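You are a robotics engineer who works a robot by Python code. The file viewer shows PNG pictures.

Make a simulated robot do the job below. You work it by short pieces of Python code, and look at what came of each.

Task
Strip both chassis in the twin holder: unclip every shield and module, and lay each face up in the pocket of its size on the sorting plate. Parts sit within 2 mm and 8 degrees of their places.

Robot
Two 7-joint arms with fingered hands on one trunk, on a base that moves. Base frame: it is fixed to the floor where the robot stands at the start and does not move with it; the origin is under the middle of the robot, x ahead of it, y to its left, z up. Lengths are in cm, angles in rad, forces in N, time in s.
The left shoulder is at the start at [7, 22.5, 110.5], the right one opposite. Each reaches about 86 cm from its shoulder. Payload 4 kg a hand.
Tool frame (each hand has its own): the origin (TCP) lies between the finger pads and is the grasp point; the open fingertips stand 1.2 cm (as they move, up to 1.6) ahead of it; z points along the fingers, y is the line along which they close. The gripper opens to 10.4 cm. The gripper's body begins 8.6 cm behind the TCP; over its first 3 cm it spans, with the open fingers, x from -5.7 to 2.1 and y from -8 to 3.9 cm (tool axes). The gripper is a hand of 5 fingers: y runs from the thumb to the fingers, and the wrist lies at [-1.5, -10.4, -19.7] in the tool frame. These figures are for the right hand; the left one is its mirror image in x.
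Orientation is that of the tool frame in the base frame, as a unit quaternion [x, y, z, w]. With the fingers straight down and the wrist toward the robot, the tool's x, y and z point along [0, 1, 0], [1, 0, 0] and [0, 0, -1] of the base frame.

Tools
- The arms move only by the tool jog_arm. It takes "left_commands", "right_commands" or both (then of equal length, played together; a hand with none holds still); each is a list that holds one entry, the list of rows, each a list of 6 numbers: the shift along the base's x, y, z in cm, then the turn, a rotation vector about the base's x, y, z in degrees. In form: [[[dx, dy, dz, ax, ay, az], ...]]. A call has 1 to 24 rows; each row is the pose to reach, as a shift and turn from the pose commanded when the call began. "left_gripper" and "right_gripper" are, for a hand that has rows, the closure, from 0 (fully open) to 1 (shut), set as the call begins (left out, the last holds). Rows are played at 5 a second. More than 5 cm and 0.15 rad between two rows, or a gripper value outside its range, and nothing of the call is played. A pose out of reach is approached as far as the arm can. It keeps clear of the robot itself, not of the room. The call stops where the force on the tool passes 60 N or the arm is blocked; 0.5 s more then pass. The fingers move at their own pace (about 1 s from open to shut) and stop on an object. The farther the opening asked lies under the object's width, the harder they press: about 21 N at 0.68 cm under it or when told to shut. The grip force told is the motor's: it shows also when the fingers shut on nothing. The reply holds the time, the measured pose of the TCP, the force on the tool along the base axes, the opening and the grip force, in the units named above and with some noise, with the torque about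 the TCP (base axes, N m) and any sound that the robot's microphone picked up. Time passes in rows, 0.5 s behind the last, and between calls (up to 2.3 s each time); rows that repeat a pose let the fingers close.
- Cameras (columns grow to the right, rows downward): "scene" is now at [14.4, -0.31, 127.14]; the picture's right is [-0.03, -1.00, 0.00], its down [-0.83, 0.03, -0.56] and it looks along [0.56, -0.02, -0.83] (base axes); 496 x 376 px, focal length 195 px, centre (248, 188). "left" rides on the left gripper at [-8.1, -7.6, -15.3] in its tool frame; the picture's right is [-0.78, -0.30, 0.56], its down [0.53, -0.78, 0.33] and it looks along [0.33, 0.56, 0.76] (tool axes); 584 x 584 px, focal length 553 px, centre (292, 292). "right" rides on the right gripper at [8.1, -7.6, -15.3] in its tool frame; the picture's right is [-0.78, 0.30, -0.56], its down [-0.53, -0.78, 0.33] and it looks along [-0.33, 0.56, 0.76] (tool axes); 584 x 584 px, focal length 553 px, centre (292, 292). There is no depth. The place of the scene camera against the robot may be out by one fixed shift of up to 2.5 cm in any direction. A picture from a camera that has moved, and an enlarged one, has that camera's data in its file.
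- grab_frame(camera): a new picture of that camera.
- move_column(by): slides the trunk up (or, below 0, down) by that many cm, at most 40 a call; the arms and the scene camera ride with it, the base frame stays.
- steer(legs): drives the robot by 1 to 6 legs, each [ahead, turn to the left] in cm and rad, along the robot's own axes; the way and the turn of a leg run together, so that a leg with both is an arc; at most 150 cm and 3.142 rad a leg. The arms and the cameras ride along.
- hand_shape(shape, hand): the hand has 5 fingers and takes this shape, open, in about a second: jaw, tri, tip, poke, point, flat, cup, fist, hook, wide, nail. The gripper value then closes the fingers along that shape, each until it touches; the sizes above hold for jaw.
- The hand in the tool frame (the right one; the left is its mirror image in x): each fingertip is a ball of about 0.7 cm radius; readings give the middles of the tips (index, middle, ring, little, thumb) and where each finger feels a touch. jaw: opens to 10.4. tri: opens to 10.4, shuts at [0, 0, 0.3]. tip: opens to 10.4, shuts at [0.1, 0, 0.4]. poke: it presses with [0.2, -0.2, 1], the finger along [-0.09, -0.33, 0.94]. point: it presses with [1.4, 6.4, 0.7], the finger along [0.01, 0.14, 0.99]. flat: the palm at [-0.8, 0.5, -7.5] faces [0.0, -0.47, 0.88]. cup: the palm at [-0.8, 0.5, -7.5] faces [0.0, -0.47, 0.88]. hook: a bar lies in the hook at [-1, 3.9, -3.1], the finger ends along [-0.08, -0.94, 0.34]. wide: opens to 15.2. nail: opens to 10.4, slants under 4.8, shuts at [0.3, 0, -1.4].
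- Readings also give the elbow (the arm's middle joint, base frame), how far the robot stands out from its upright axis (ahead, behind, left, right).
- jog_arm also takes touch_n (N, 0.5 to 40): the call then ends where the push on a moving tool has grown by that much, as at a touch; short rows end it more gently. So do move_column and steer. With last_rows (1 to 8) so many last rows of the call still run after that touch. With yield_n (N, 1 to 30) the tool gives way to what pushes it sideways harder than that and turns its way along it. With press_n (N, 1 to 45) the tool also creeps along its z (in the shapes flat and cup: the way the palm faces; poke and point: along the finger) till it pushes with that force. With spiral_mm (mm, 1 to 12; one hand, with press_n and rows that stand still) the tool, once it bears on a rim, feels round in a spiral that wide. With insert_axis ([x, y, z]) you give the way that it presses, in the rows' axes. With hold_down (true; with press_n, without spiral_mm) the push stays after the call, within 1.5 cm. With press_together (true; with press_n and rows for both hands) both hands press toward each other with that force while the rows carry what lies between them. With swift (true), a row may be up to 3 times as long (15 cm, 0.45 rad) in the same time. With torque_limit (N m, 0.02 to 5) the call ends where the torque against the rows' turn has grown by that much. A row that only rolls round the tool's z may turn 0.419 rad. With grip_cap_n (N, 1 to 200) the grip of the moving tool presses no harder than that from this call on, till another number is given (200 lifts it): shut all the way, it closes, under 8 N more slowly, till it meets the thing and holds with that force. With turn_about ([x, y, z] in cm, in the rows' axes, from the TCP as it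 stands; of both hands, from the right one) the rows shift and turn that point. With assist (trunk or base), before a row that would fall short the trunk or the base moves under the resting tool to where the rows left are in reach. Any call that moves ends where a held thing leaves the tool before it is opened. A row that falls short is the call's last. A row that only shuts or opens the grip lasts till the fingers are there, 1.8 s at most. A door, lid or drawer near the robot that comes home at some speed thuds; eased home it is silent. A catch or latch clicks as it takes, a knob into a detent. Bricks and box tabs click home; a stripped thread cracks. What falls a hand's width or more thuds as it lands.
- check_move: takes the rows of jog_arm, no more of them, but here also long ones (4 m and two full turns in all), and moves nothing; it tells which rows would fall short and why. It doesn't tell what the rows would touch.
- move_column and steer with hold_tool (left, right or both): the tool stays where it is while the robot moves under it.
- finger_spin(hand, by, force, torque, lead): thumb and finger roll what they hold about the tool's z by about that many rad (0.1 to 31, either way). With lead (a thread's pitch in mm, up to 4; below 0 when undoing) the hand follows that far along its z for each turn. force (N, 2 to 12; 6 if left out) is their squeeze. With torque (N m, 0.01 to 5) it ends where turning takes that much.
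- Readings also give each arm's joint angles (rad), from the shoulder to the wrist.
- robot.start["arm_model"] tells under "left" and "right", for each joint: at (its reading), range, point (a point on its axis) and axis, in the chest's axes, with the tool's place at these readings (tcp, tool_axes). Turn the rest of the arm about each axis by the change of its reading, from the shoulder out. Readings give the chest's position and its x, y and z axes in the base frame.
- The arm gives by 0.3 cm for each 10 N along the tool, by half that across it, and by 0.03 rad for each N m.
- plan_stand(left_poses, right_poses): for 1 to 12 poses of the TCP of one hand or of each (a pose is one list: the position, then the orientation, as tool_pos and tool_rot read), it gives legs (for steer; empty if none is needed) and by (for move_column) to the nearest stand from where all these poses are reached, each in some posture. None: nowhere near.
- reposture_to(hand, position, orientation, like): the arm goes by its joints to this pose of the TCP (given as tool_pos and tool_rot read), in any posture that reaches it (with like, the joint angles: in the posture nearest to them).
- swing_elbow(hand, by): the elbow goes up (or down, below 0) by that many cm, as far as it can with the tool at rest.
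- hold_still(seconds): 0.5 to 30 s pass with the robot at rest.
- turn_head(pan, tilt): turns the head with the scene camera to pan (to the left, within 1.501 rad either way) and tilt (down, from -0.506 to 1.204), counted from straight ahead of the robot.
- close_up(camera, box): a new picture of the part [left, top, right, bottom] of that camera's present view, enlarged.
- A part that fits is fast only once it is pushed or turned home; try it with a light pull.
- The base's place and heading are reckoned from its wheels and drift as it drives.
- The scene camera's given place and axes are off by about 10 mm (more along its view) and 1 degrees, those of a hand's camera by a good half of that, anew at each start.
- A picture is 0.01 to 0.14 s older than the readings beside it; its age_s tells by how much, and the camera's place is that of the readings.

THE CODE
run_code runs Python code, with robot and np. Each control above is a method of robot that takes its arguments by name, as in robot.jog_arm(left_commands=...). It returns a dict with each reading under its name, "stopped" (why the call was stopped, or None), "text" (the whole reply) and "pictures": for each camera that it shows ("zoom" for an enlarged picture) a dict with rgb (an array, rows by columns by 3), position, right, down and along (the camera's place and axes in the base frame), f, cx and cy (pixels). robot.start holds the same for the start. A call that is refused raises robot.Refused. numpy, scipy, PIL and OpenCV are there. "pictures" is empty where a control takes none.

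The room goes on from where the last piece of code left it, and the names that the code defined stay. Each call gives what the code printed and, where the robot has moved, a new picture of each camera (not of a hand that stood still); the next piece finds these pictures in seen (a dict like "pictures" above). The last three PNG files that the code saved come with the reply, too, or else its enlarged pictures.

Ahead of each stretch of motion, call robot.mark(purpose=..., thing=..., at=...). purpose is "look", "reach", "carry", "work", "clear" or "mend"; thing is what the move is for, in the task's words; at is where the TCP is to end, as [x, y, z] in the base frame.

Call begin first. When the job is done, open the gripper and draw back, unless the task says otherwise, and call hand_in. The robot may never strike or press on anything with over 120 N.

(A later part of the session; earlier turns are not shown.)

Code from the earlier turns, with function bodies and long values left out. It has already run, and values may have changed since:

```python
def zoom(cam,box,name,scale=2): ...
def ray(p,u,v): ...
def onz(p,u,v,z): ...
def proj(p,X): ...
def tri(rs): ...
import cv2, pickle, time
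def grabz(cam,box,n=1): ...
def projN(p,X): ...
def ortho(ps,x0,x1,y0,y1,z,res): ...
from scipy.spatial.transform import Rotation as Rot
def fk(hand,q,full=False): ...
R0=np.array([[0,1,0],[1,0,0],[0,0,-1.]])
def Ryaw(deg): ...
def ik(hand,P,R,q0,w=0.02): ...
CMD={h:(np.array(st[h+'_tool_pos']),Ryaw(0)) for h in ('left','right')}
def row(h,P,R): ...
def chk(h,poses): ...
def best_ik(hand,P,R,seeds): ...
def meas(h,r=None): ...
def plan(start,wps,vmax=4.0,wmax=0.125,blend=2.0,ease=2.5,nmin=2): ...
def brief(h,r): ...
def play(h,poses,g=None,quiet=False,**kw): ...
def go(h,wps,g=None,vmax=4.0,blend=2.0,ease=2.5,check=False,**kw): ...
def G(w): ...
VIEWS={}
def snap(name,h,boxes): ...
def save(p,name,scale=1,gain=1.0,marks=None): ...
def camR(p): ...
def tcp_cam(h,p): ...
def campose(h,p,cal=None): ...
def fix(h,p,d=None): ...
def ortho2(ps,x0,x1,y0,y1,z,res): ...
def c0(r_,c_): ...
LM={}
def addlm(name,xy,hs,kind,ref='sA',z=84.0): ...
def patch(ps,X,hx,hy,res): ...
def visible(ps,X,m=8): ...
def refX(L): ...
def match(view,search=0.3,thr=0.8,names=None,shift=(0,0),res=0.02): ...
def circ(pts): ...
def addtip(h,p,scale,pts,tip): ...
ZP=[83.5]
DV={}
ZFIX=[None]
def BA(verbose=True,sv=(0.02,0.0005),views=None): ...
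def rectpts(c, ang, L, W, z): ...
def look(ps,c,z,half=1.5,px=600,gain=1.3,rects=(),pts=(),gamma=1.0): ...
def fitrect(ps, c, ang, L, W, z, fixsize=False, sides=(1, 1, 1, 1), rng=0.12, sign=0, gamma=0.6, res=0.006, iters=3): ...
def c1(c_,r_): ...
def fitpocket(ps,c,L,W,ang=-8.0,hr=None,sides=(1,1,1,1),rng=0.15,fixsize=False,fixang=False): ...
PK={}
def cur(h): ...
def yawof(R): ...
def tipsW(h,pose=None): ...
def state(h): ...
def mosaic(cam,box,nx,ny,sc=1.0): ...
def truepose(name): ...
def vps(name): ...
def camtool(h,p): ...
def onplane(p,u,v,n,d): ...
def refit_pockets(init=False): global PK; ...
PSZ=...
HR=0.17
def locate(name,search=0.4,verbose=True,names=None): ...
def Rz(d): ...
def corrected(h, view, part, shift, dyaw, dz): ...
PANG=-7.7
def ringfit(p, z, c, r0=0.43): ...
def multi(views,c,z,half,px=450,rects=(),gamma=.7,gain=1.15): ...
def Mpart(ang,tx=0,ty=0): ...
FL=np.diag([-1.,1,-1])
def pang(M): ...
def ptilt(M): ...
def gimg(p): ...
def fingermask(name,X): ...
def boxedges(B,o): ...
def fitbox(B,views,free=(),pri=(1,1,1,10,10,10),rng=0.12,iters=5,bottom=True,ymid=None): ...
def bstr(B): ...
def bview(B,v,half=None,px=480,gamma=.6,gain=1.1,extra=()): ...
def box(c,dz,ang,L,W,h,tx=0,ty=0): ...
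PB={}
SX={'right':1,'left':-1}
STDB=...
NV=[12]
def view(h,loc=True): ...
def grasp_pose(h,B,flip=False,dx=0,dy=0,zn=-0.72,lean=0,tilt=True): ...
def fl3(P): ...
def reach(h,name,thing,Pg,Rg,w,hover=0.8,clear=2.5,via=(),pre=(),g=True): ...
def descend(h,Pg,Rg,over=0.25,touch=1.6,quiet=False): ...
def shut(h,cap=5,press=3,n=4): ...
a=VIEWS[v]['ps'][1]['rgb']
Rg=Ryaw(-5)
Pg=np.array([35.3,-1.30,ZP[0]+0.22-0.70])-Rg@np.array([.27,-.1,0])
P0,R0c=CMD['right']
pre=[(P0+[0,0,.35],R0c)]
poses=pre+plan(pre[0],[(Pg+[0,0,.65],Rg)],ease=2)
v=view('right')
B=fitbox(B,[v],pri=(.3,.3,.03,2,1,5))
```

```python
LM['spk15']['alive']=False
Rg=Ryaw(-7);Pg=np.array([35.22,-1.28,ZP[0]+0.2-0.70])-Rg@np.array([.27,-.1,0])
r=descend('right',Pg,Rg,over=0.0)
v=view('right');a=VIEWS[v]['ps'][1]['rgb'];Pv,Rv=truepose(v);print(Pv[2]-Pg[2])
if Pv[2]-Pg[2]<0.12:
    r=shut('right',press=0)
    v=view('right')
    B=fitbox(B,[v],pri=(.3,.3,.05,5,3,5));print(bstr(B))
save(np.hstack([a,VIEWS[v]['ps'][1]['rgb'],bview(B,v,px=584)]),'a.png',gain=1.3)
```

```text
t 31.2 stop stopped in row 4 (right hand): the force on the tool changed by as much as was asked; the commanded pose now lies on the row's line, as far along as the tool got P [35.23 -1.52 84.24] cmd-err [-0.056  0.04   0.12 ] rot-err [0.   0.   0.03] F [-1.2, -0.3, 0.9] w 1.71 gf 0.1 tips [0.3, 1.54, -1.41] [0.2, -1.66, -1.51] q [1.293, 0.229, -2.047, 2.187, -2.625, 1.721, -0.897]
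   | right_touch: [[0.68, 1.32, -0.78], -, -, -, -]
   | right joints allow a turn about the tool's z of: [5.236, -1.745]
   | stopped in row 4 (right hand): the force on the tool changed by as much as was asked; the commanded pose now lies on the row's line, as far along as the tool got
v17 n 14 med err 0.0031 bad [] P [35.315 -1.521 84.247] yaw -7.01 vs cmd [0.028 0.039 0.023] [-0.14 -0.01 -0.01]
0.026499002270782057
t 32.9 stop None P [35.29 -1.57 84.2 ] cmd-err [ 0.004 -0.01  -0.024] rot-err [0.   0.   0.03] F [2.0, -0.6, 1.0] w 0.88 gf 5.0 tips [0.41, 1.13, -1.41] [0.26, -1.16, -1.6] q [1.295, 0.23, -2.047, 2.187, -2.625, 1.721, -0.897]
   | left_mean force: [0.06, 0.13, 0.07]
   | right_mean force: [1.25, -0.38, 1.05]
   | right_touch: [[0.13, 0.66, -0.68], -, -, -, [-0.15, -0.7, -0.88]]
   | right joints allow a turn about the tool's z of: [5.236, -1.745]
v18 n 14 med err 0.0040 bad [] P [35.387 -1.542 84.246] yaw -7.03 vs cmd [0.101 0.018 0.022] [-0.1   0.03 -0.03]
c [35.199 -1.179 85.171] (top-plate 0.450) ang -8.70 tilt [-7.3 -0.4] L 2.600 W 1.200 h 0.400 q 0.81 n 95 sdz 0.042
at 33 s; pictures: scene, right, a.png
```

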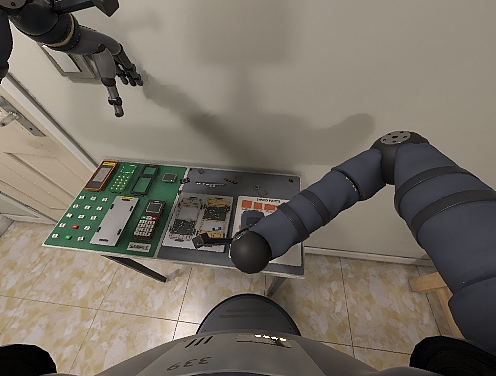

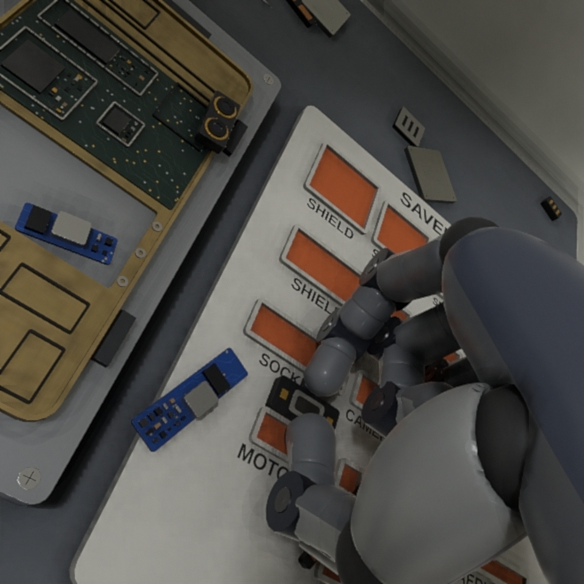

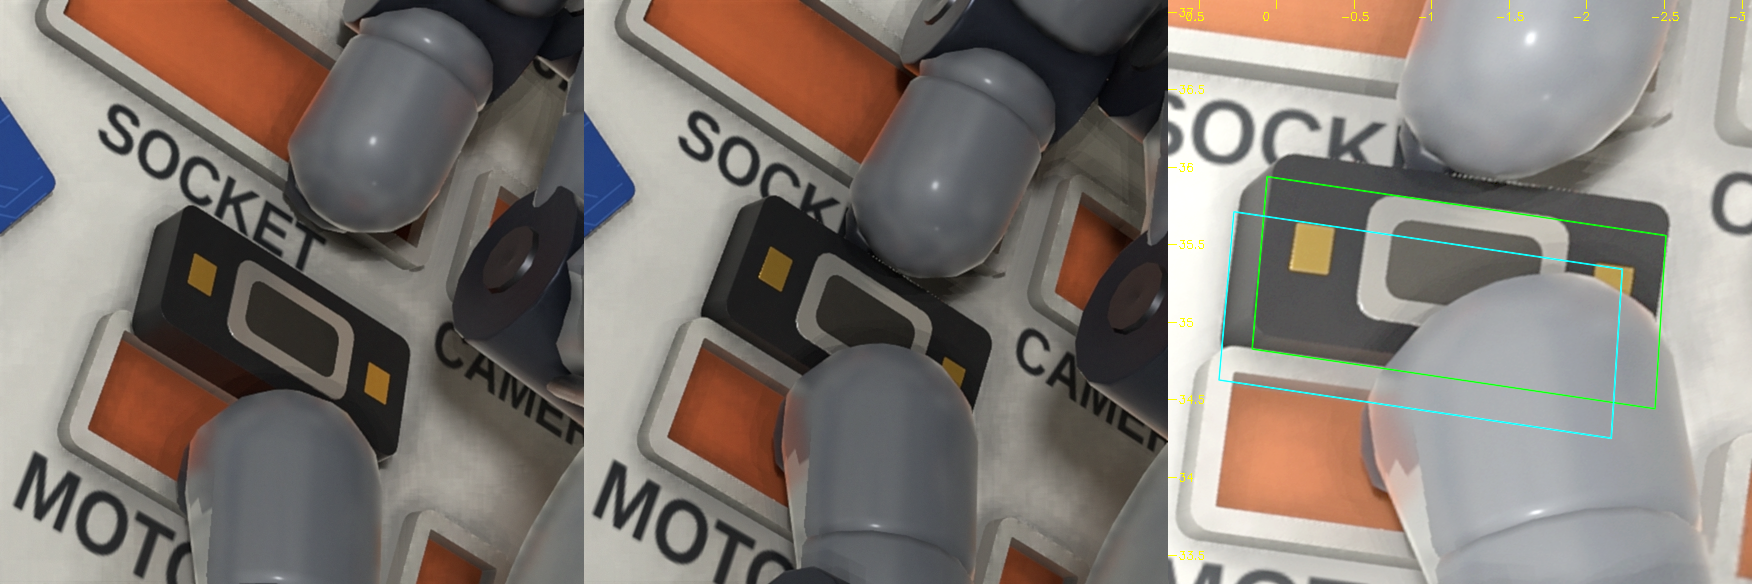

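```python
B=fitbox(box([35.42,-1.2],.4,-7.5,2.6,1.2,.4),[v],pri=(.3,.3,.03,2,1,5),rng=.08);print(bstr(B))
def totool(B,v):
    P,R=truepose(v);T=dict(B);T['c']=R.T@(B['c']-P);T['M']=R.T@B['M'];return T
def toworld(T,v=None,pose=None):
    P,R=pose or truepose(v);B=dict(T);B['c']=P+R@T['c'];B['M']=R@T['M'];return B
def place_pose(T,k,ang,zb,level=False):
    # tool pose that puts the held part's bottom middle over pocket k at height zb, its pinch way along ang
    if level: R=Mpart(ang)@T['M'].T
    else:
        R=R0.copy() if 'Rlean' not in T else T['Rlean']
        R=Rz(ang-pang(R@T['M']))@R
    cb=T['c']-T['h']*T['M'][:,2]
    return np.r_[PK[k][0],zb]-R@cb,R
def carry(h,thing,T,k,ang=None,hover=0.45,clear=3.2,via=(),level=False,lift=None,settle=2):
    ang=PANG if ang is None else ang
    Pt,Rt=place_pose(T,k,ang,ZP[0]+HR+hover,level)
    robot.mark(purpose='carry',thing=thing,at=fl3(Pt-[0,0,hover]))
    P0,R0_=CMD[h];lift=lift or [(P0+[0,0,.7],R0_),(P0+[0,0,1.5],R0_)]
    zc=max(Pt[2]-hover+clear,lift[-1][0][2]+1);D=(Pt-P0)[:2];dist=np.linalg.norm(D)
    wps=list(via) or [(np.r_[lift[-1][0][:2]+D*.05,zc],lift[-1][1]),(np.r_[Pt[:2]-D*.05,zc-.5],Rt)]
    poses=lift+plan(lift[-1],wps+[(Pt,Rt)],vmax=3.2 if dist>8 else 2.2,blend=3,ease=2.2)
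    poses+= [poses[-1]]*settle
    t=chk(h,poses[:24])
    if 'would fall short' in t: print(t);raise RuntimeError('short')
    if len(poses)>24:
        play(h,poses[:2],quiet=True);poses=poses[2:]
    return play(h,poses)
def inhand(h,T,v,pri=(.15,.15,.06,3,3,5),rng=.12,ym=None,bottom=True):
    B=toworld(T,v);P,R=truepose(v);t=np.array(VIEWS[v]['r'][h+'_fingertips'])
    ymid=None if ym is None else (P+R@((t[0]+t[4])/2+[0,-.02,0]),R[:,1],ym)
    B=fitbox(B,[v],pri=pri,rng=rng,ymid=ymid,bottom=bottom);T2=totool(B,v)
    print('held:',bstr(B));print('   in tool: top',T2['c'],'bottom z %.3f'%(T2['c']-T2['h']*T2['M'][:,2])[2],'tips mid',(t[0]+t[4])/2)
    return B,T2
def offs(B,k,ang=None):
    ang=PANG if ang is None else ang
    cb=B['c']-B['h']*B['M'][:,2];d=cb[:2]-PK[k][0];da=(pang(B['M'])-ang+180)%360-180
    print('   off pocket',d,'turn %.2f'%da,'bottom over rim %.3f'%(cb[2]-ZP[0]-HR));return d,da,cb
def show(B,v,k=None,name='a.png'):
    ex=[rectpts(PK[k][0],PANG,PSZ[k][0]+.08,PSZ[k][1]+.08,ZP[0]+HR)] if k else []
    p=VIEWS[v]['ps'][1 if B['L']<2.8 else 2]['rgb']
    save(np.hstack([bview(B,v,px=760,extra=ex),cv2.resize((255*(p/255.)**.75).astype(np.uint8),(760,760),interpolation=cv2.INTER_CUBIC)]),name)
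T=totool(B,v);print(T['c'])
r=carry('right','speaker module',T,'speakerS')
v=view('right');B,T=inhand('right',T,v,ym=.06);offs(B,'speakerS');show(B,v,'speakerS')
```

```text
c [35.368 -1.228 85.107] (top-plate 0.387) ang -7.84 tilt [-0.5  0.1] L 2.600 W 1.200 h 0.400 q 0.98 n 114 sdz 0.026
[ 0.307 -0.057 -0.862]
t 35.3 stop None P [ 39.23 -13.85  84.72] cmd-err [ 0.035  0.209 -0.158] rot-err [ 0.01  0.16 -0.08] F [-0.6, 0.0, -0.5] w 0.83 gf 5.4 tips [0.34, 0.96, -1.38] [0.31, -1.33, -1.62] q [1.47, 0.661, -2.206, 2.323, -2.747, 1.438, -1.03]
   | left_mean force: [0.2, 0.02, -0.05]
   | right_mean force: [0.29, 0.07, -0.07]
   | right_touch: [[-0.01, 0.52, -0.81], -, -, -, [-0.08, -0.76, -0.91]]
   | right joints allow a turn about the tool's z of: [5.061, -0.175]
v19 n 28 med err 0.0023 bad ['sim', 'sh9a', 'sh9b', 'sh9c'] P [ 39.29  -13.971  84.826] yaw -7.13 vs cmd [ 0.096  0.088 -0.052] [-0.1   0.1  -0.24]
held: c [ 39.233 -13.638  85.674] (top-plate 0.953) ang -7.86 tilt [ 0.9 -0. ] L 2.600 W 1.200 h 0.400 q 1.00 n 107 sdz 0.036
   in tool: top [ 0.322 -0.099 -0.848] bottom z -0.448 tips mid [ 0.325 -0.185 -1.5  ]
   off pocket [0.068 0.106] turn -0.16 bottom over rim 0.383
at 35 s; pictures: scene, right, a.png
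```

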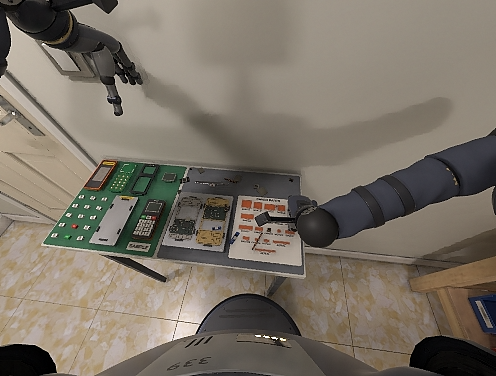

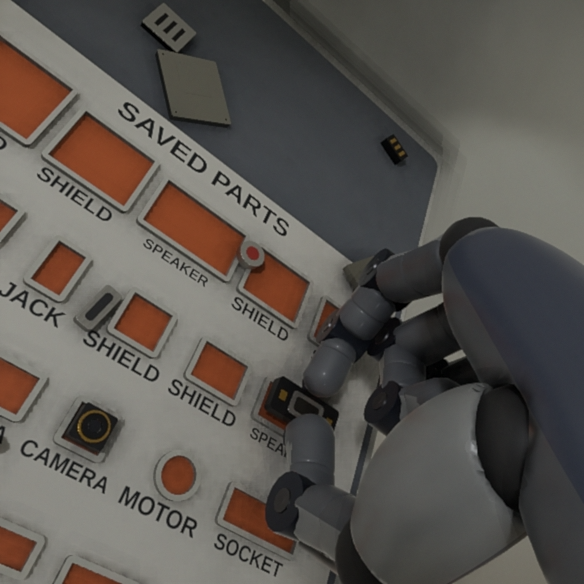

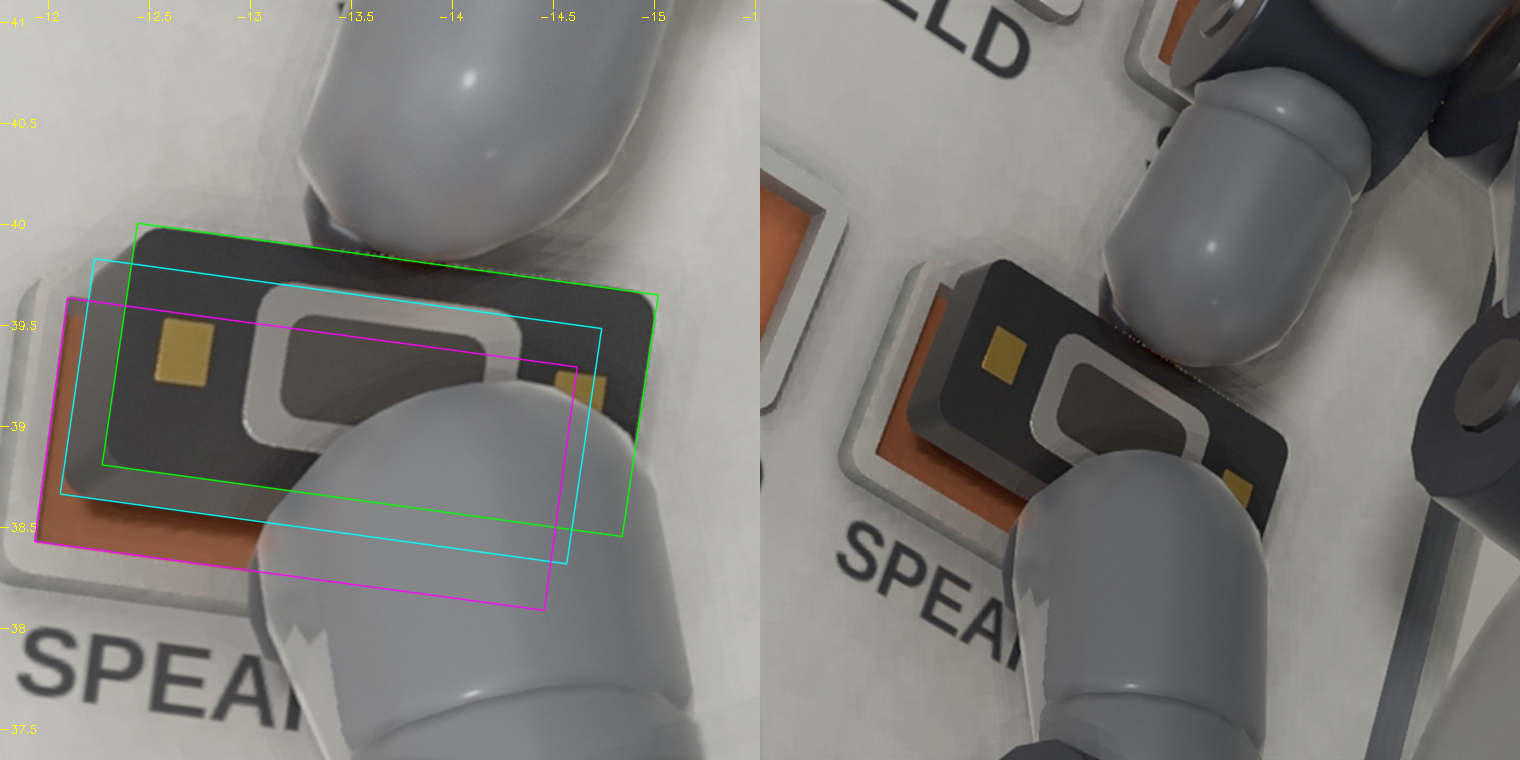

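```python
def step(h,v,B,k,zb,ang=None,gain=1.0,n=3,touch=1.5,rot=None):
    d,da,cb=offs(B,k,ang)
    Pv,Rv=truepose(v);Pc,Rc=CMD[h];Q=Rz(-da) if rot is None else rot@Rz(-da)
    off=Pv-cb;Pn=Pc+Q@off-off+np.r_[-d*gain,ZP[0]+HR+zb-cb[2]];Rn=Q@Rc
    dz=Pn[2]-Pc[2]
    first=(np.r_[Pn[:2],Pc[2]+dz*.5],Rn)
    r=play(h,[first]+[(Pn,Rn)]*(n-1),**({'touch_n':touch} if touch else {}))
    if r['stopped']:CMD[h]=(np.r_[Pn[:2],Pn[2]+.03],Rn)
    return r
r=step('right',v,B,'speakerS',0.05)
v=view('right');B,T=inhand('right',T,v,pri=(.1,.1,.02,1,1,3),rng=.06);offs(B,'speakerS');show(B,v,'speakerS')
```

```text
off pocket [0.068 0.106] turn -0.16 bottom over rim 0.383
t 36.2 stop None P [ 39.14 -14.02  84.49] cmd-err [ 0.013  0.145 -0.055] rot-err [-0.08  0.09 -0.24] F [0.6, -0.3, 1.0] w 0.83 gf 5.5 tips [0.34, 0.96, -1.38] [0.31, -1.33, -1.62] q [1.461, 0.663, -2.213, 2.32, -2.761, 1.436, -1.026]
   | right_touch: [[-0.14, 0.51, -0.81], -, -, -, [-0.09, -0.72, -0.89]]
   | right joints allow a turn about the tool's z of: [5.061, -0.175]
v20 n 28 med err 0.0021 bad ['sim', 'sh9a', 'sh9b', 'sh9c'] P [ 39.192 -14.109  84.477] yaw -7.12 vs cmd [ 0.064  0.056 -0.068] [-0.16  0.06 -0.39]
held: c [ 39.131 -13.774  85.325] (top-plate 0.605) ang -7.77 tilt [ 0.8 -0.2] L 2.600 W 1.200 h 0.400 q 0.84 n 107 sdz 0.019
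   in tool: top [ 0.322 -0.103 -0.85 ] bottom z -0.450 tips mid [ 0.325 -0.185 -1.5  ]
   off pocket [-0.036 -0.031] turn -0.07 bottom over rim 0.035
at 36 s; pictures: scene, right, a.png
```

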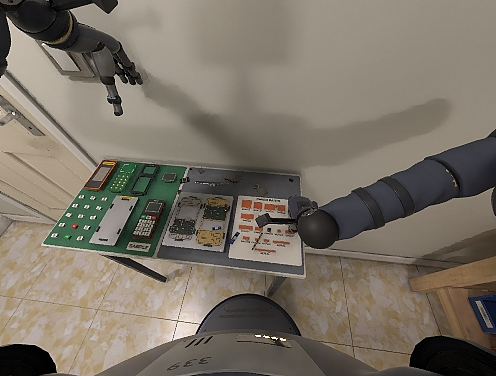

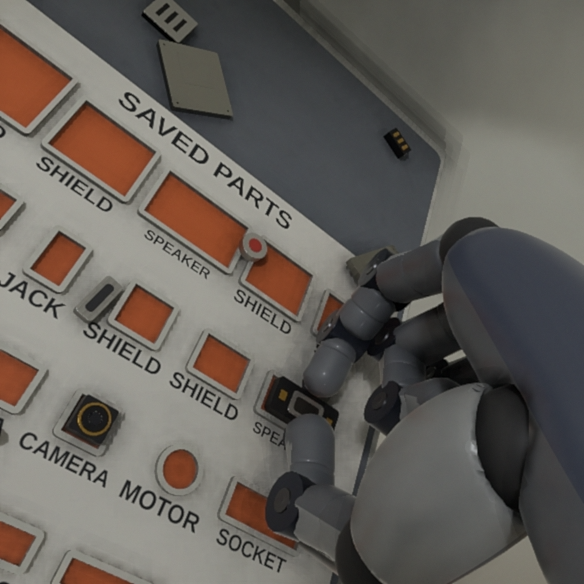

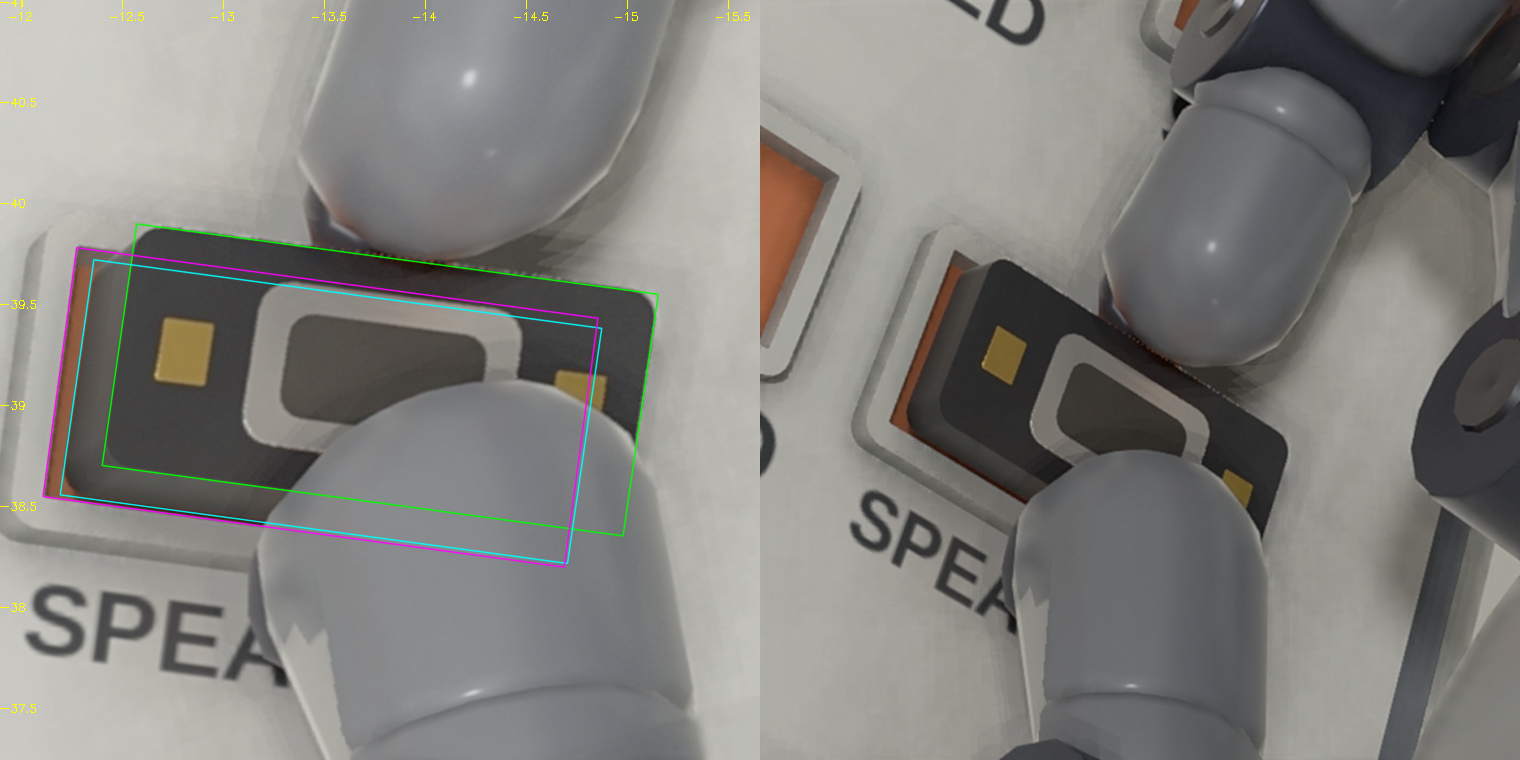

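```python
def seat(h,v,B,k,depth=0.2,ang=None,gain=1.0,touch=1.3):
    d,da,cb=offs(B,k,ang)
    Pv,Rv=truepose(v);Pc,Rc=CMD[h];Q=Rz(-da if abs(da)>.3 else 0)
    off=Pv-cb;Pn=Pc+Q@off-off+np.r_[-d*gain,0];Rn=Q@Rc
    tot=cb[2]-ZP[0]-HR+depth;n=max(2,int(np.ceil(tot/.07)))
    poses=[(Pn,Rn)]+[(Pn-[0,0,tot*(i+1)/n],Rn) for i in range(n)]
    z0=cur(h)[0][2]
    r=play(h,poses,touch_n=touch)
    if r['stopped']:CMD[h]=(np.r_[Pn[:2],Pc[2]+cur(h)[0][2]-z0-.02],Rn)
    return r
r=seat('right',v,B,'speakerS',0.17)
v=view('right');B,T=inhand('right',T,v,pri=(.1,.1,.02,1,1,3),rng=.06,bottom=False);offs(B,'speakerS');show(B,v,'speakerS')
```

```text
off pocket [-0.036 -0.031] turn -0.07 bottom over rim 0.035
t 37.2 stop None P [ 39.12 -13.94  84.33] cmd-err [-0.043  0.194 -0.01 ] rot-err [-0.16  0.01 -0.08] F [0.0, -1.0, -0.6] w 0.83 gf 5.1 tips [0.34, 0.96, -1.38] [0.31, -1.33, -1.62] q [1.459, 0.66, -2.215, 2.316, -2.765, 1.431, -1.03]
   | right_touch: [[-0.01, 0.5, -0.77], -, -, -, [-0.14, -0.72, -0.92]]
   | right joints allow a turn about the tool's z of: [5.061, -0.175]
v21 n 27 med err 0.0018 bad ['sim', 'sh9a', 'sh9b', 'sh9c'] P [ 39.219 -14.02   84.34 ] yaw -6.82 vs cmd [0.056 0.114 0.   ] [-0.19  0.05 -0.09]
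held: c [ 39.166 -13.698  85.185] (top-plate 0.464) ang -7.52 tilt [0.8 1.2] L 2.600 W 1.200 h 0.400 q 1.00 n 71 sdz 0.019
   in tool: top [ 0.311 -0.091 -0.845] bottom z -0.445 tips mid [ 0.325 -0.185 -1.5  ]
   off pocket [0.001 0.055] turn 0.18 bottom over rim -0.106
at 37 s; pictures: scene, a.png
```

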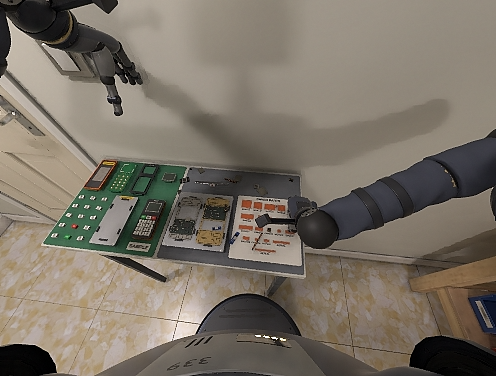

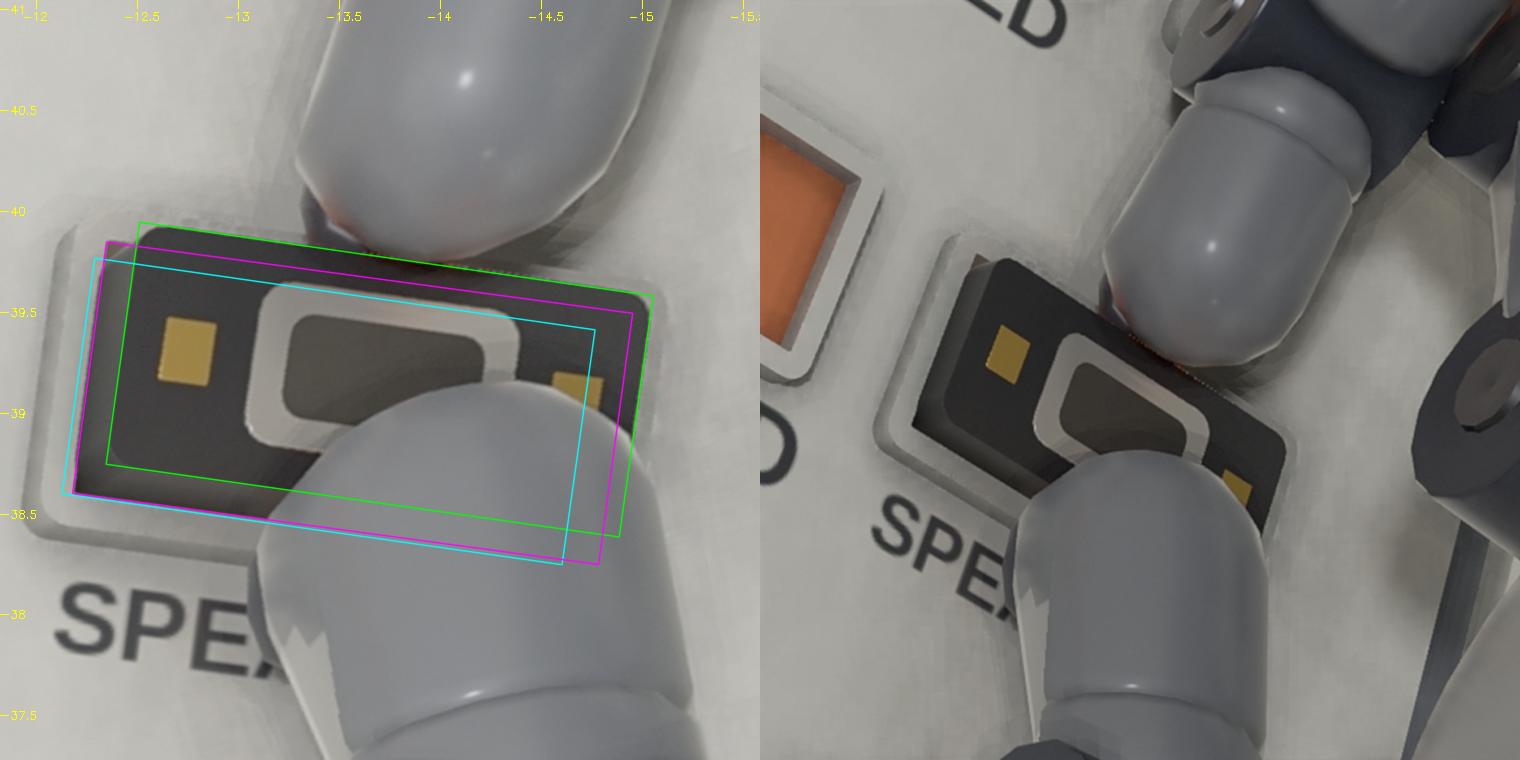

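```python
def release(h,thing,w,up=1.0,n=3):
    P,R=CMD[h]
    robot.mark(purpose='clear',thing=thing,at=fl3(P+[0,0,up]))
    return play(h,[(P,R)]*(n-1)+[(P+[0,0,.15],R),(P+[0,0,up*.5],R),(P+[0,0,up],R)],g=G(w))
r=release('right','speaker module',1.6)
v=view('right')
Bc=fitbox(box(PK['speakerS'][0],.4,PANG,2.6,1.2,.4),[v],pri=(.1,.1,.1,3,3,3),rng=.06,bottom=False);print(bstr(Bc));show(Bc,v,'speakerS')
BA(sv=(0.1,0.0015),views=['v19','v21',v]);refit_pockets()
print(LM['mot13']['X'],LM['sim']['X'])
def fitcircle(v,c,z,r0,rng=.1,chan=None):
    ps=vps(v);half=r0+.4;res=.005
    im=ortho2(ps,c[0]-half,c[0]+half,c[1]-half,c[1]+half,z,res).astype(np.float32);c_0=np.array(c[:2],float);c=c_0.copy()
    g=cv2.GaussianBlur((im/255)**.6,(0,0),1.5);th=np.linspace(0,2*np.pi,90,endpoint=False);N=np.c_[np.cos(th),np.sin(th)]
    for it in range(3):
        ns=np.arange(-rng,rng,res/2);X=c+N[:,None,:]*(r0+ns)[None,:,None]
        S=cv2.remap(g,((c_0[1]+half-X[...,1])/res-.5).astype(np.float32),((c_0[0]+half-X[...,0])/res-.5).astype(np.float32),cv2.INTER_LINEAR)
        D=np.linalg.norm(np.gradient(S,axis=1),axis=2);j=D.argmax(1);ok=~fingermask(v,np.c_[c+N*r0,np.full(90,z)])
        A=np.c_[N,np.ones(90)][ok];b=ns[j][ok];w=np.ones(len(b))
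        for _ in range(10):
            x=np.linalg.solve((A.T*w)@A+np.diag([1e-3,1e-3,.5]),(A.T*w)@b);e=b-A@x;w=1/(1+(e/.008)**2)
        c+=x[:2];r0+=x[2];rng=max(.03,rng*.6)
    return c,r0,float((np.abs(e)<.012).mean()),int(ok.sum())
for vv in ('v19','v20','v21','v8'):
    print(vv,fitcircle(vv,PK['motR'][0],ZP[0]+HR,.54,.05),fitcircle(vv,LM['mot13']['X'],LM['mot13']['X'][2],.27),fitcircle(vv,LM['mot13']['X'],LM['mot13']['X'][2],.5,.05))
save(np.hstack([look(vps('v19'),PK['motR'][0],ZP[0]+HR,1,600,pts=[PK['motR'][0]]),look(vps('v19'),LM['mot13']['X'],LM['mot13']['X'][2],1,600,pts=[LM['mot13']['X']])]),'b.png')
```

```text
t 39.2 stop None P [ 39.18 -14.08  85.32] cmd-err [ 0.017  0.054 -0.02 ] rot-err [-0.16  0.01  0.25] F [-0.4, 0.3, -0.5] w 1.59 gf 0.1 tips [0.26, 1.58, -1.41] [0.26, -1.62, -1.45] q [1.482, 0.672, -2.204, 2.339, -2.744, 1.436, -1.042]
   | right joints allow a turn about the tool's z of: [5.061, -1.222]
v22 n 28 med err 0.0019 bad ['sim', 'sh9a', 'sh9b', 'sh9c'] P [ 39.218 -14.081  85.331] yaw -6.62 vs cmd [ 0.055  0.053 -0.009] [-0.16  0.04  0.11]
c [ 39.156 -13.745  85.071] (top-plate 0.351) ang -6.79 tilt [-1.   0.3] L 2.600 W 1.200 h 0.400 q 1.00 n 90 sdz 0.070
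scene [1.089 0.035 0.198] [ 0.251 -1.003 -0.277] sd [0.184 0.11  0.196] [0.088 0.135 0.167]
right [-0.28  -0.755 -0.7  ] [ 0.079  0.094 -0.142] sd [0.042 0.074 0.199] [0.114 0.077 0.146]
left [-0.202  0.238 -0.414] [-0.205  0.1    0.364] sd [0.36  0.374 0.326] [0.468 0.447 0.548]
plate z 84.8168155904734 0.18573215312305616 tip res [-0.027 -0.052  0.024  0.051]
v19 24 rms 0.0013 [ 0.049  0.068 -0.056] [-0.048 -0.036 -0.133]
v21 23 rms 0.0010 [ 0.073  0.011 -0.088] [ 0.055  0.005 -0.19 ]
v22 24 rms 0.0004 [-0.038 -0.012  0.032] [-0.002 -0.     0.021]
bad []
[ 43.956 -10.351  85.359] [52.26  -4.412 84.591]
v19 (array([ 36.044, -10.243]), np.float64(0.5436304117782097), 1.0, 90) (array([ 43.95 , -10.338]), np.float64(0.2694516480579768), 1.0, 90) (array([ 43.935, -10.332]), np.float64(0.4977819975506118), 0.9555555555555556, 90)
v20 (array([ 36.046, -10.243]), np.float64(0.5439473126140173), 1.0, 90) (array([ 43.951, -10.338]), np.float64(0.269674889386922), 1.0, 90) (array([ 43.935, -10.332]), np.float64(0.4977173410164556), 0.9555555555555556, 90)
v21 (array([ 36.045, -10.243]), np.float64(0.5437496012253321), 1.0, 90) (array([ 43.952, -10.338]), np.float64(0.26988070104454015), 1.0, 90) (array([ 43.938, -10.332]), np.float64(0.49761311280279513), 0.9333333333333333, 90)
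v8 (array([ 36.049, -10.251]), np.float64(0.5436851902312829), 0.9555555555555556, 90) (array([ 43.976, -10.349]), np.float64(0.24545505568131198), 0.4222222222222222, 90) (array([ 43.928, -10.322]), np.float64(0.48600635466669795), 0.5, 90)
at 39 s; pictures: scene, right, a.png, b.png
```

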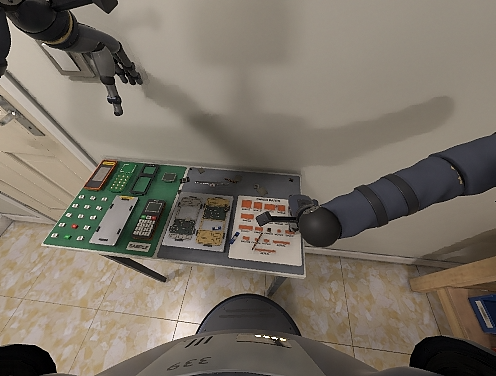

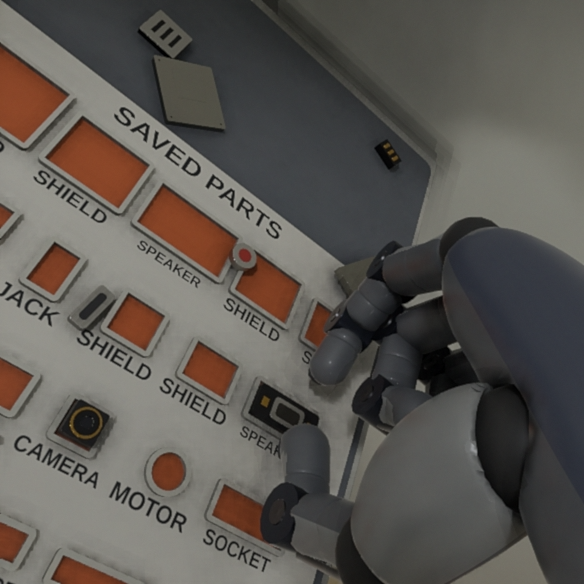

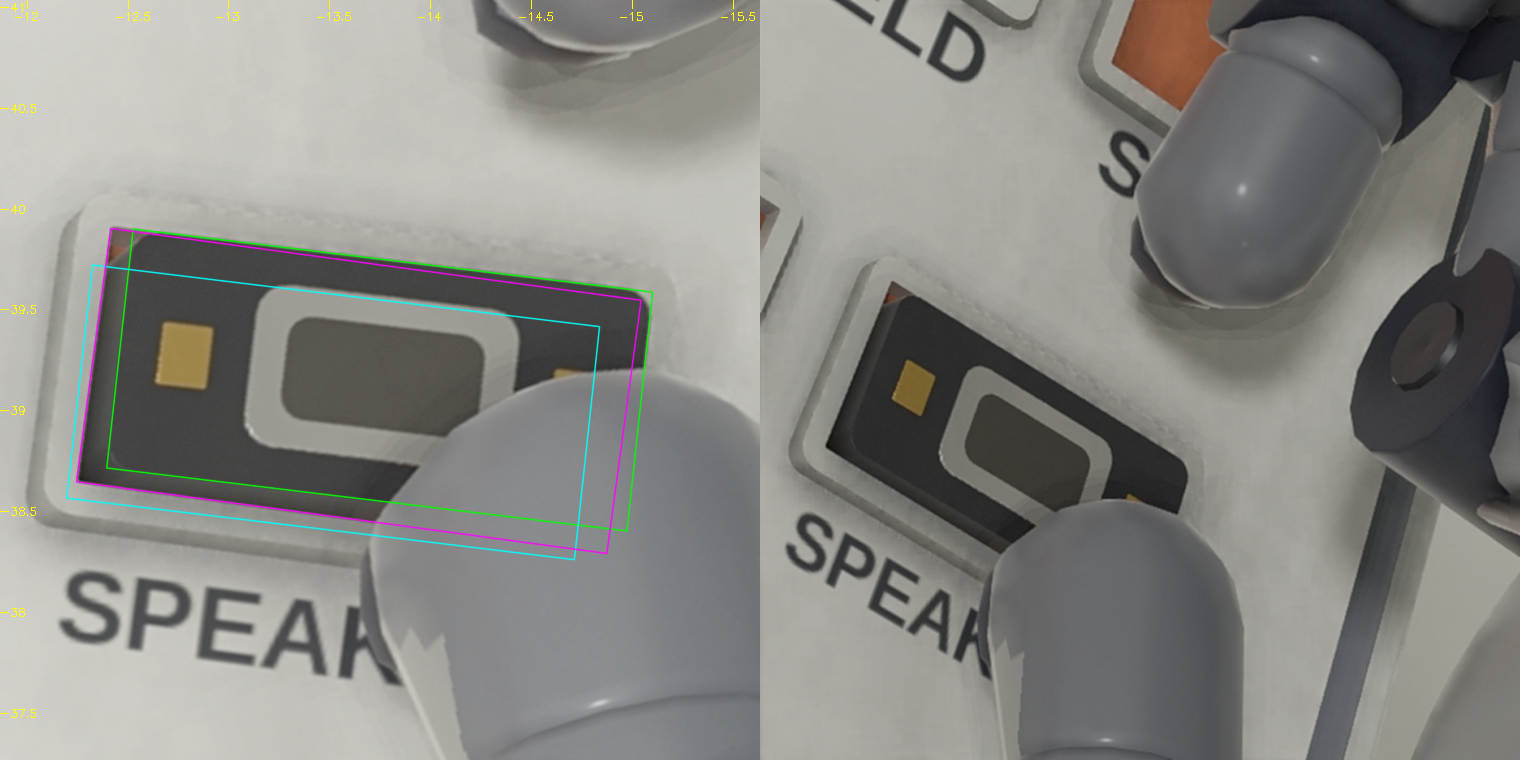

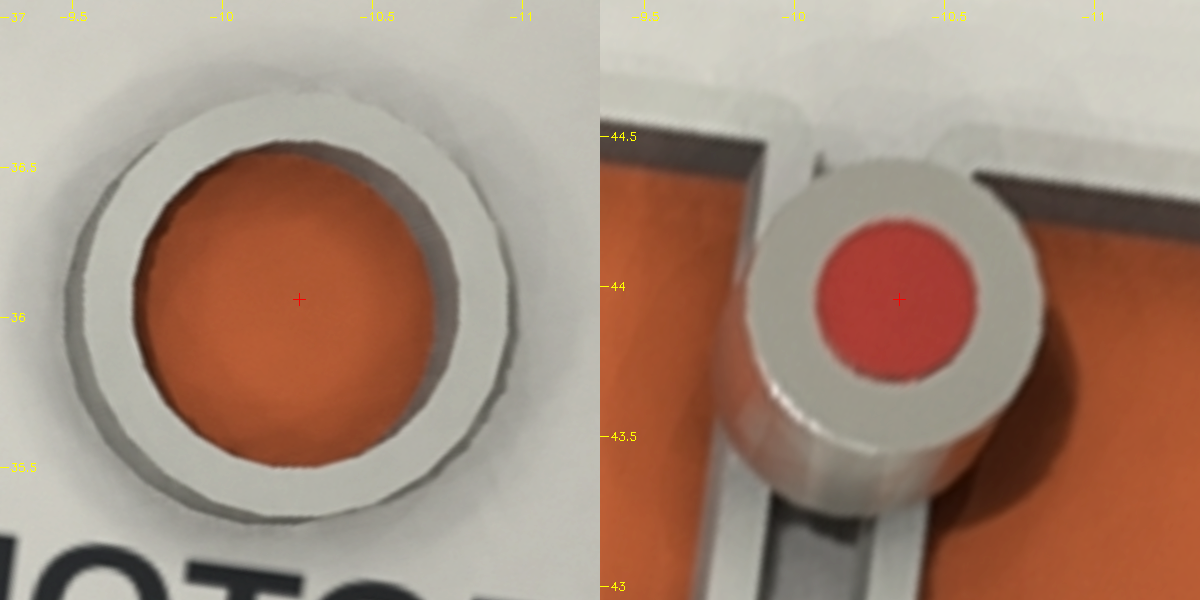

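```python
ZFIX[0]=(84.72,0.003)
BA(sv=(0.1,0.0015),views=['v19','v21',v]);refit_pockets()
PK['motR']=(fitcircle('v19',PK['motR'][0],ZP[0]+HR,.54,.06)[0],)+PK['motR'][1:]
cm=fitcircle('v19',LM['mot13']['X'],LM['mot13']['X'][2],.27)[0];print(PK['motR'],cm,LM['mot13']['X'])
Rg=Ryaw(-7.7);Pg=np.r_[cm,ZP[0]+HR-0.68]-Rg@np.array([.27,-.06,0])
r=reach('right','motR','round motor',Pg,Rg,1.5,clear=1.5)
v=view('right');print(fitcircle(v,cm,LM['mot13']['X'][2],.27))
save(VIEWS[v]['ps'][1],'a.png',1.2,1.3)
```

```text
scene [1.157 0.056 0.256] [ 0.251 -1.024 -0.31 ] sd [0.131 0.102 0.161] [0.088 0.129 0.154]
right [-0.276 -0.726 -0.603] [ 0.101  0.083 -0.174] sd [0.041 0.048 0.065] [0.105 0.074 0.133]
left [-0.168  0.233 -0.371] [-0.208  0.106  0.336] sd [0.354 0.374 0.315] [0.467 0.447 0.545]
plate z 84.7200252403123 0.0029996087328020794 tip res [-0.022 -0.061  0.023  0.058]
v19 24 rms 0.0013 [ 0.051  0.065 -0.059] [-0.048 -0.036 -0.134]
v21 23 rms 0.0010 [ 0.074  0.007 -0.092] [ 0.056  0.005 -0.191]
v22 24 rms 0.0004 [-0.036 -0.015  0.029] [-0.002  0.     0.021]
bad []
(array([ 36.079, -10.305]), np.float64(5.09607485407666), 1.08, 1.08, 0.5625) [ 43.991 -10.395] [ 43.997 -10.406  85.263]
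t 40.9 stop None P [ 43.96 -10.57  85.04] cmd-err [-0.055  0.1    0.03 ] rot-err [-0.08  0.09  0.16] F [0.0, 1.1, -0.4] w 1.59 gf 0.0 tips [0.26, 1.58, -1.41] [0.26, -1.62, -1.45] q [1.484, 0.552, -2.119, 2.155, -2.618, 1.382, -1.089]
   | right joints allow a turn about the tool's z of: [5.061, -1.222]
v23 n 19 med err 0.0057 bad ['sim', 'sh9a', 'sh9b', 'sh9c', 'sh7b', 'sh7c'] P [ 44.11  -10.626  85.122] yaw -7.63 vs cmd [0.095 0.044 0.112] [-0.22  0.27  0.07]
(array([ 43.997, -10.392]), np.float64(0.272329644555546), 0.9777777777777777, 90)
at 41 s; pictures: scene, right, a.png
```

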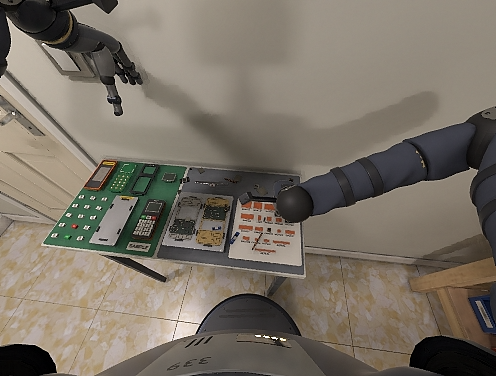

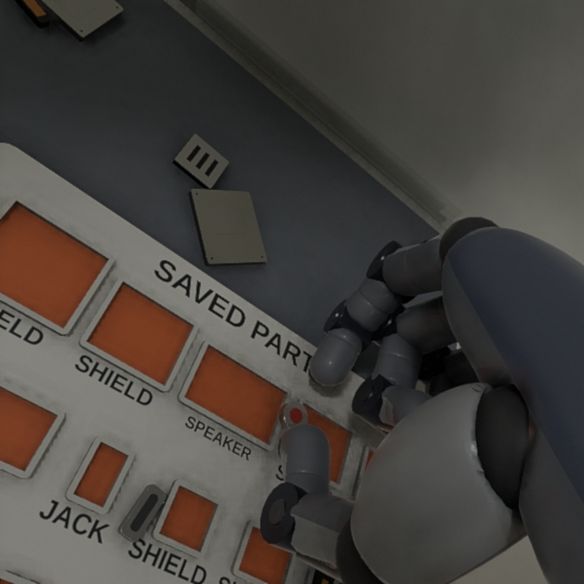

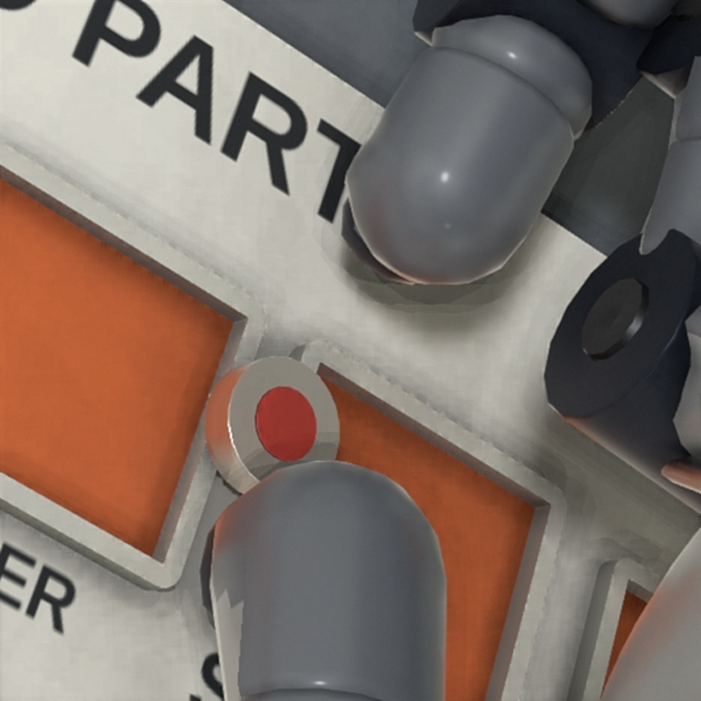

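```python
def sceneview(name,boxes=None):
    boxes=boxes or [[u,v_,u+82,v_+62] for u in (150,200,240) for v_ in (160,212)]
    VIEWS[name]={'h':'scene','ps':[grabz('scene',b,2) for b in boxes]};DV[name]=DV['sB'].copy()
    return name
sceneview('sC')
m=match('sC',0.25)
for k_ in m:
    LM[k_]['obs'].pop('sC',None)
print({k_:m[k_] for k_ in m if k_[0]!='t' or int(k_[1:])%4==0})
m=match(v,0.25,names=['sim','sh9a','sh9b','sh9c','sh7b','sh7c']);print(m)
for k_ in m:LM[k_]['obs'].pop(v,None)
print(VIEWS['sC']['ps'][0]['position'],VIEWS['sB']['ps'][0]['position'])
```

```text
{'t0': [-0.093, 0.022, 0.97], 't4': [-0.07, 0.017, 0.92], 't12': [-0.079, 0.01, 0.96], 't16': [-0.062, 0.011, 0.94], 't20': [-0.079, 0.005, 0.97], 't24': [-0.063, 0.004, 0.98], 't28': [-0.086, -0.004, 0.98], 't32': [-0.061, -0.007, 0.97], 'sim': [-0.018, 0.003, 0.99], 'jack': [-0.106, -0.145, 0.97], 'spk3': [-0.016, 0.003, 0.96], 'cam1': [-0.023, -0.001, 0.9], 'aer6a': [-0.011, -0.004, 0.96], 'aer6b': [-0.018, -0.005, 0.96], 'mot5': [-0.005, -0.003, 0.95], 'dual1': [-0.01, -0.0, 0.92], 'dual2': [-0.012, -0.004, 0.95], 'sh9a': [-0.009, -0.005, 0.96], 'sh9c': [-0.013, 0.003, 0.98], 'sh7a': [-0.014, 0.002, 0.88], 'sh7b': [-0.018, 0.007, 0.95], 'sh7c': [-0.022, -0.002, 0.97], 'sh2a': [-0.017, -0.016, 0.96], 'sh2b': [-0.03, 0.006, 0.95]}
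{'sim': [0.055, -0.038, 0.99], 'sh9a': [0.057, -0.027, 0.9], 'sh9b': [0.054, -0.029, 0.98], 'sh9c': [0.049, -0.031, 0.91], 'sh7b': [0.048, -0.051, 0.95], 'sh7c': [0.052, -0.046, 0.96]}
[ 14.39  -0.3  138.91] [ 14.4   -0.3  139.18]
at 41 s; pictures: 369_zoom.png, 370_zoom.png, 371_zoom.png
```

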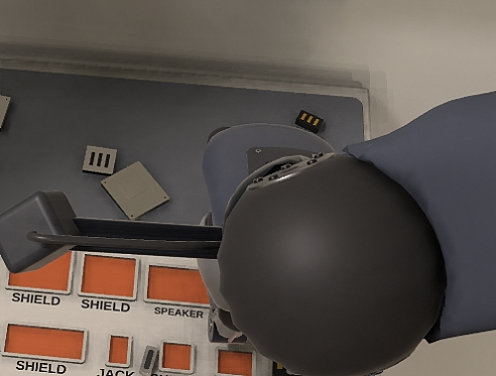

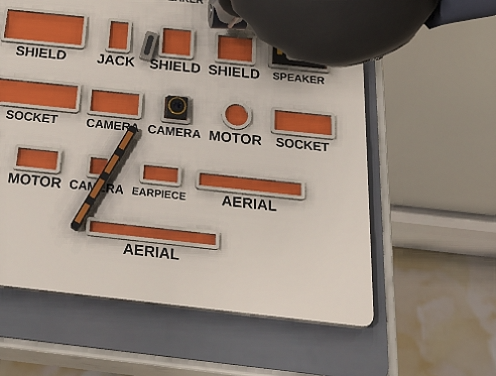

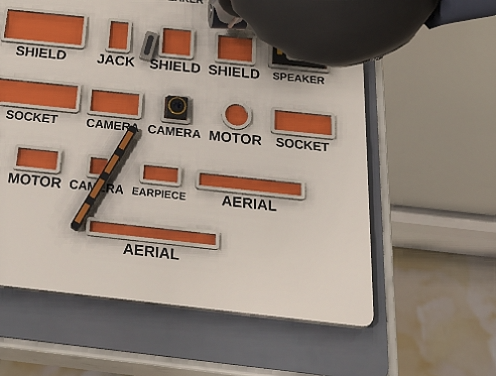

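```python
LM['jack']['alive']=False;LM['mot13']['alive']=False
TEXT=[n for n,L in LM.items() if L['kind']=='text']
def view(h,loc=True):
    NV[0]+=1;n='v%d'%NV[0];snap(n,h,STDB[h])
    if loc:
        DV[n]=np.zeros(6);k=len(match(n,0.4,names=TEXT))
        locate(n,names=TEXT if k>=5 else None)
    return n
locate(v,names=TEXT);cm=fitcircle(v,cm,LM['mot13']['X'][2],.27)[0]
Pv,Rv=truepose(v);E=(Pv-CMD['right'][0]);print(cm,E)
Pg=np.r_[cm,ZP[0]+HR-0.68]-Rg@np.array([.27,-.06,0])-np.r_[E[:2]*.8,0]
r=descend('right',Pg,Rg,over=0.1)
v=view('right');a=VIEWS[v]['ps'][1]['rgb'];Pv,Rv=truepose(v);print(Pv[2]-Pg[2])
if Pv[2]-Pg[2]<0.12:
    r=shut('right',press=0)
    v=view('right')
save(np.hstack([a,VIEWS[v]['ps'][1]['rgb']]),'a.png',gain=1.3)
```

```text
v23 n 12 med err 0.0007 bad [] P [ 44.107 -10.627  85.122] yaw -7.65 vs cmd [0.093 0.043 0.111] [-0.17  0.19  0.05]
[ 43.995 -10.394] [0.093 0.043 0.111]
t 42.6 stop stopped in row 5 (right hand): the force on the tool changed by as much as was asked; the commanded pose now lies on the row's line, as far along as the tool got P [ 43.84 -10.71  84.13] cmd-err [-0.104 -0.007  0.03 ] rot-err [-0.08  0.09  0.16] F [-0.2, -0.2, 0.5] w 1.59 gf 0.0 tips [0.26, 1.58, -1.41] [0.18, -1.57, -1.46] q [1.464, 0.548, -2.129, 2.143, -2.642, 1.377, -1.08]
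   | right_touch: [-, -, -, -, [0.12, -1.29, -0.7]]
   | right joints allow a turn about the tool's z of: [5.061, -1.222]
   | stopped in row 5 (right hand): the force on the tool changed by as much as was asked; the commanded pose now lies on the row's line, as far along as the tool got
v24 n 13 med err 0.0007 bad [] P [ 43.964 -10.701  84.223] yaw -7.66 vs cmd [0.02  0.003 0.1  ] [-0.22  0.15  0.04]
0.013189292322664414
t 44.1 stop None P [ 43.81 -10.7   84.13] cmd-err [-0.134  0.003  0.006] rot-err [-0.08  0.09  0.16] F [0.0, 0.5, 0.8] w 0.82 gf 5.3 tips [0.39, 0.98, -1.53] [0.21, -1.13, -1.66] q [1.464, 0.548, -2.129, 2.143, -2.641, 1.377, -1.08]
   | left_mean force: [-0.16, 0.06, -0.03]
   | right_mean force: [0.98, -0.11, 0.39]
   | right_touch: [[0.42, 0.38, -1.06], -, -, -, [0.47, -0.65, -1.04]]
   | right joints allow a turn about the tool's z of: [5.061, -1.222]
v25 n 12 med err 0.0031 bad ['sim', 'sh9a', 'sh9b', 'sh9c'] P [ 44.148 -10.743  84.213] yaw -7.56 vs cmd [ 0.204 -0.039  0.09 ] [-0.25  0.27  0.14]
at 44 s; pictures: scene, right, a.png
```

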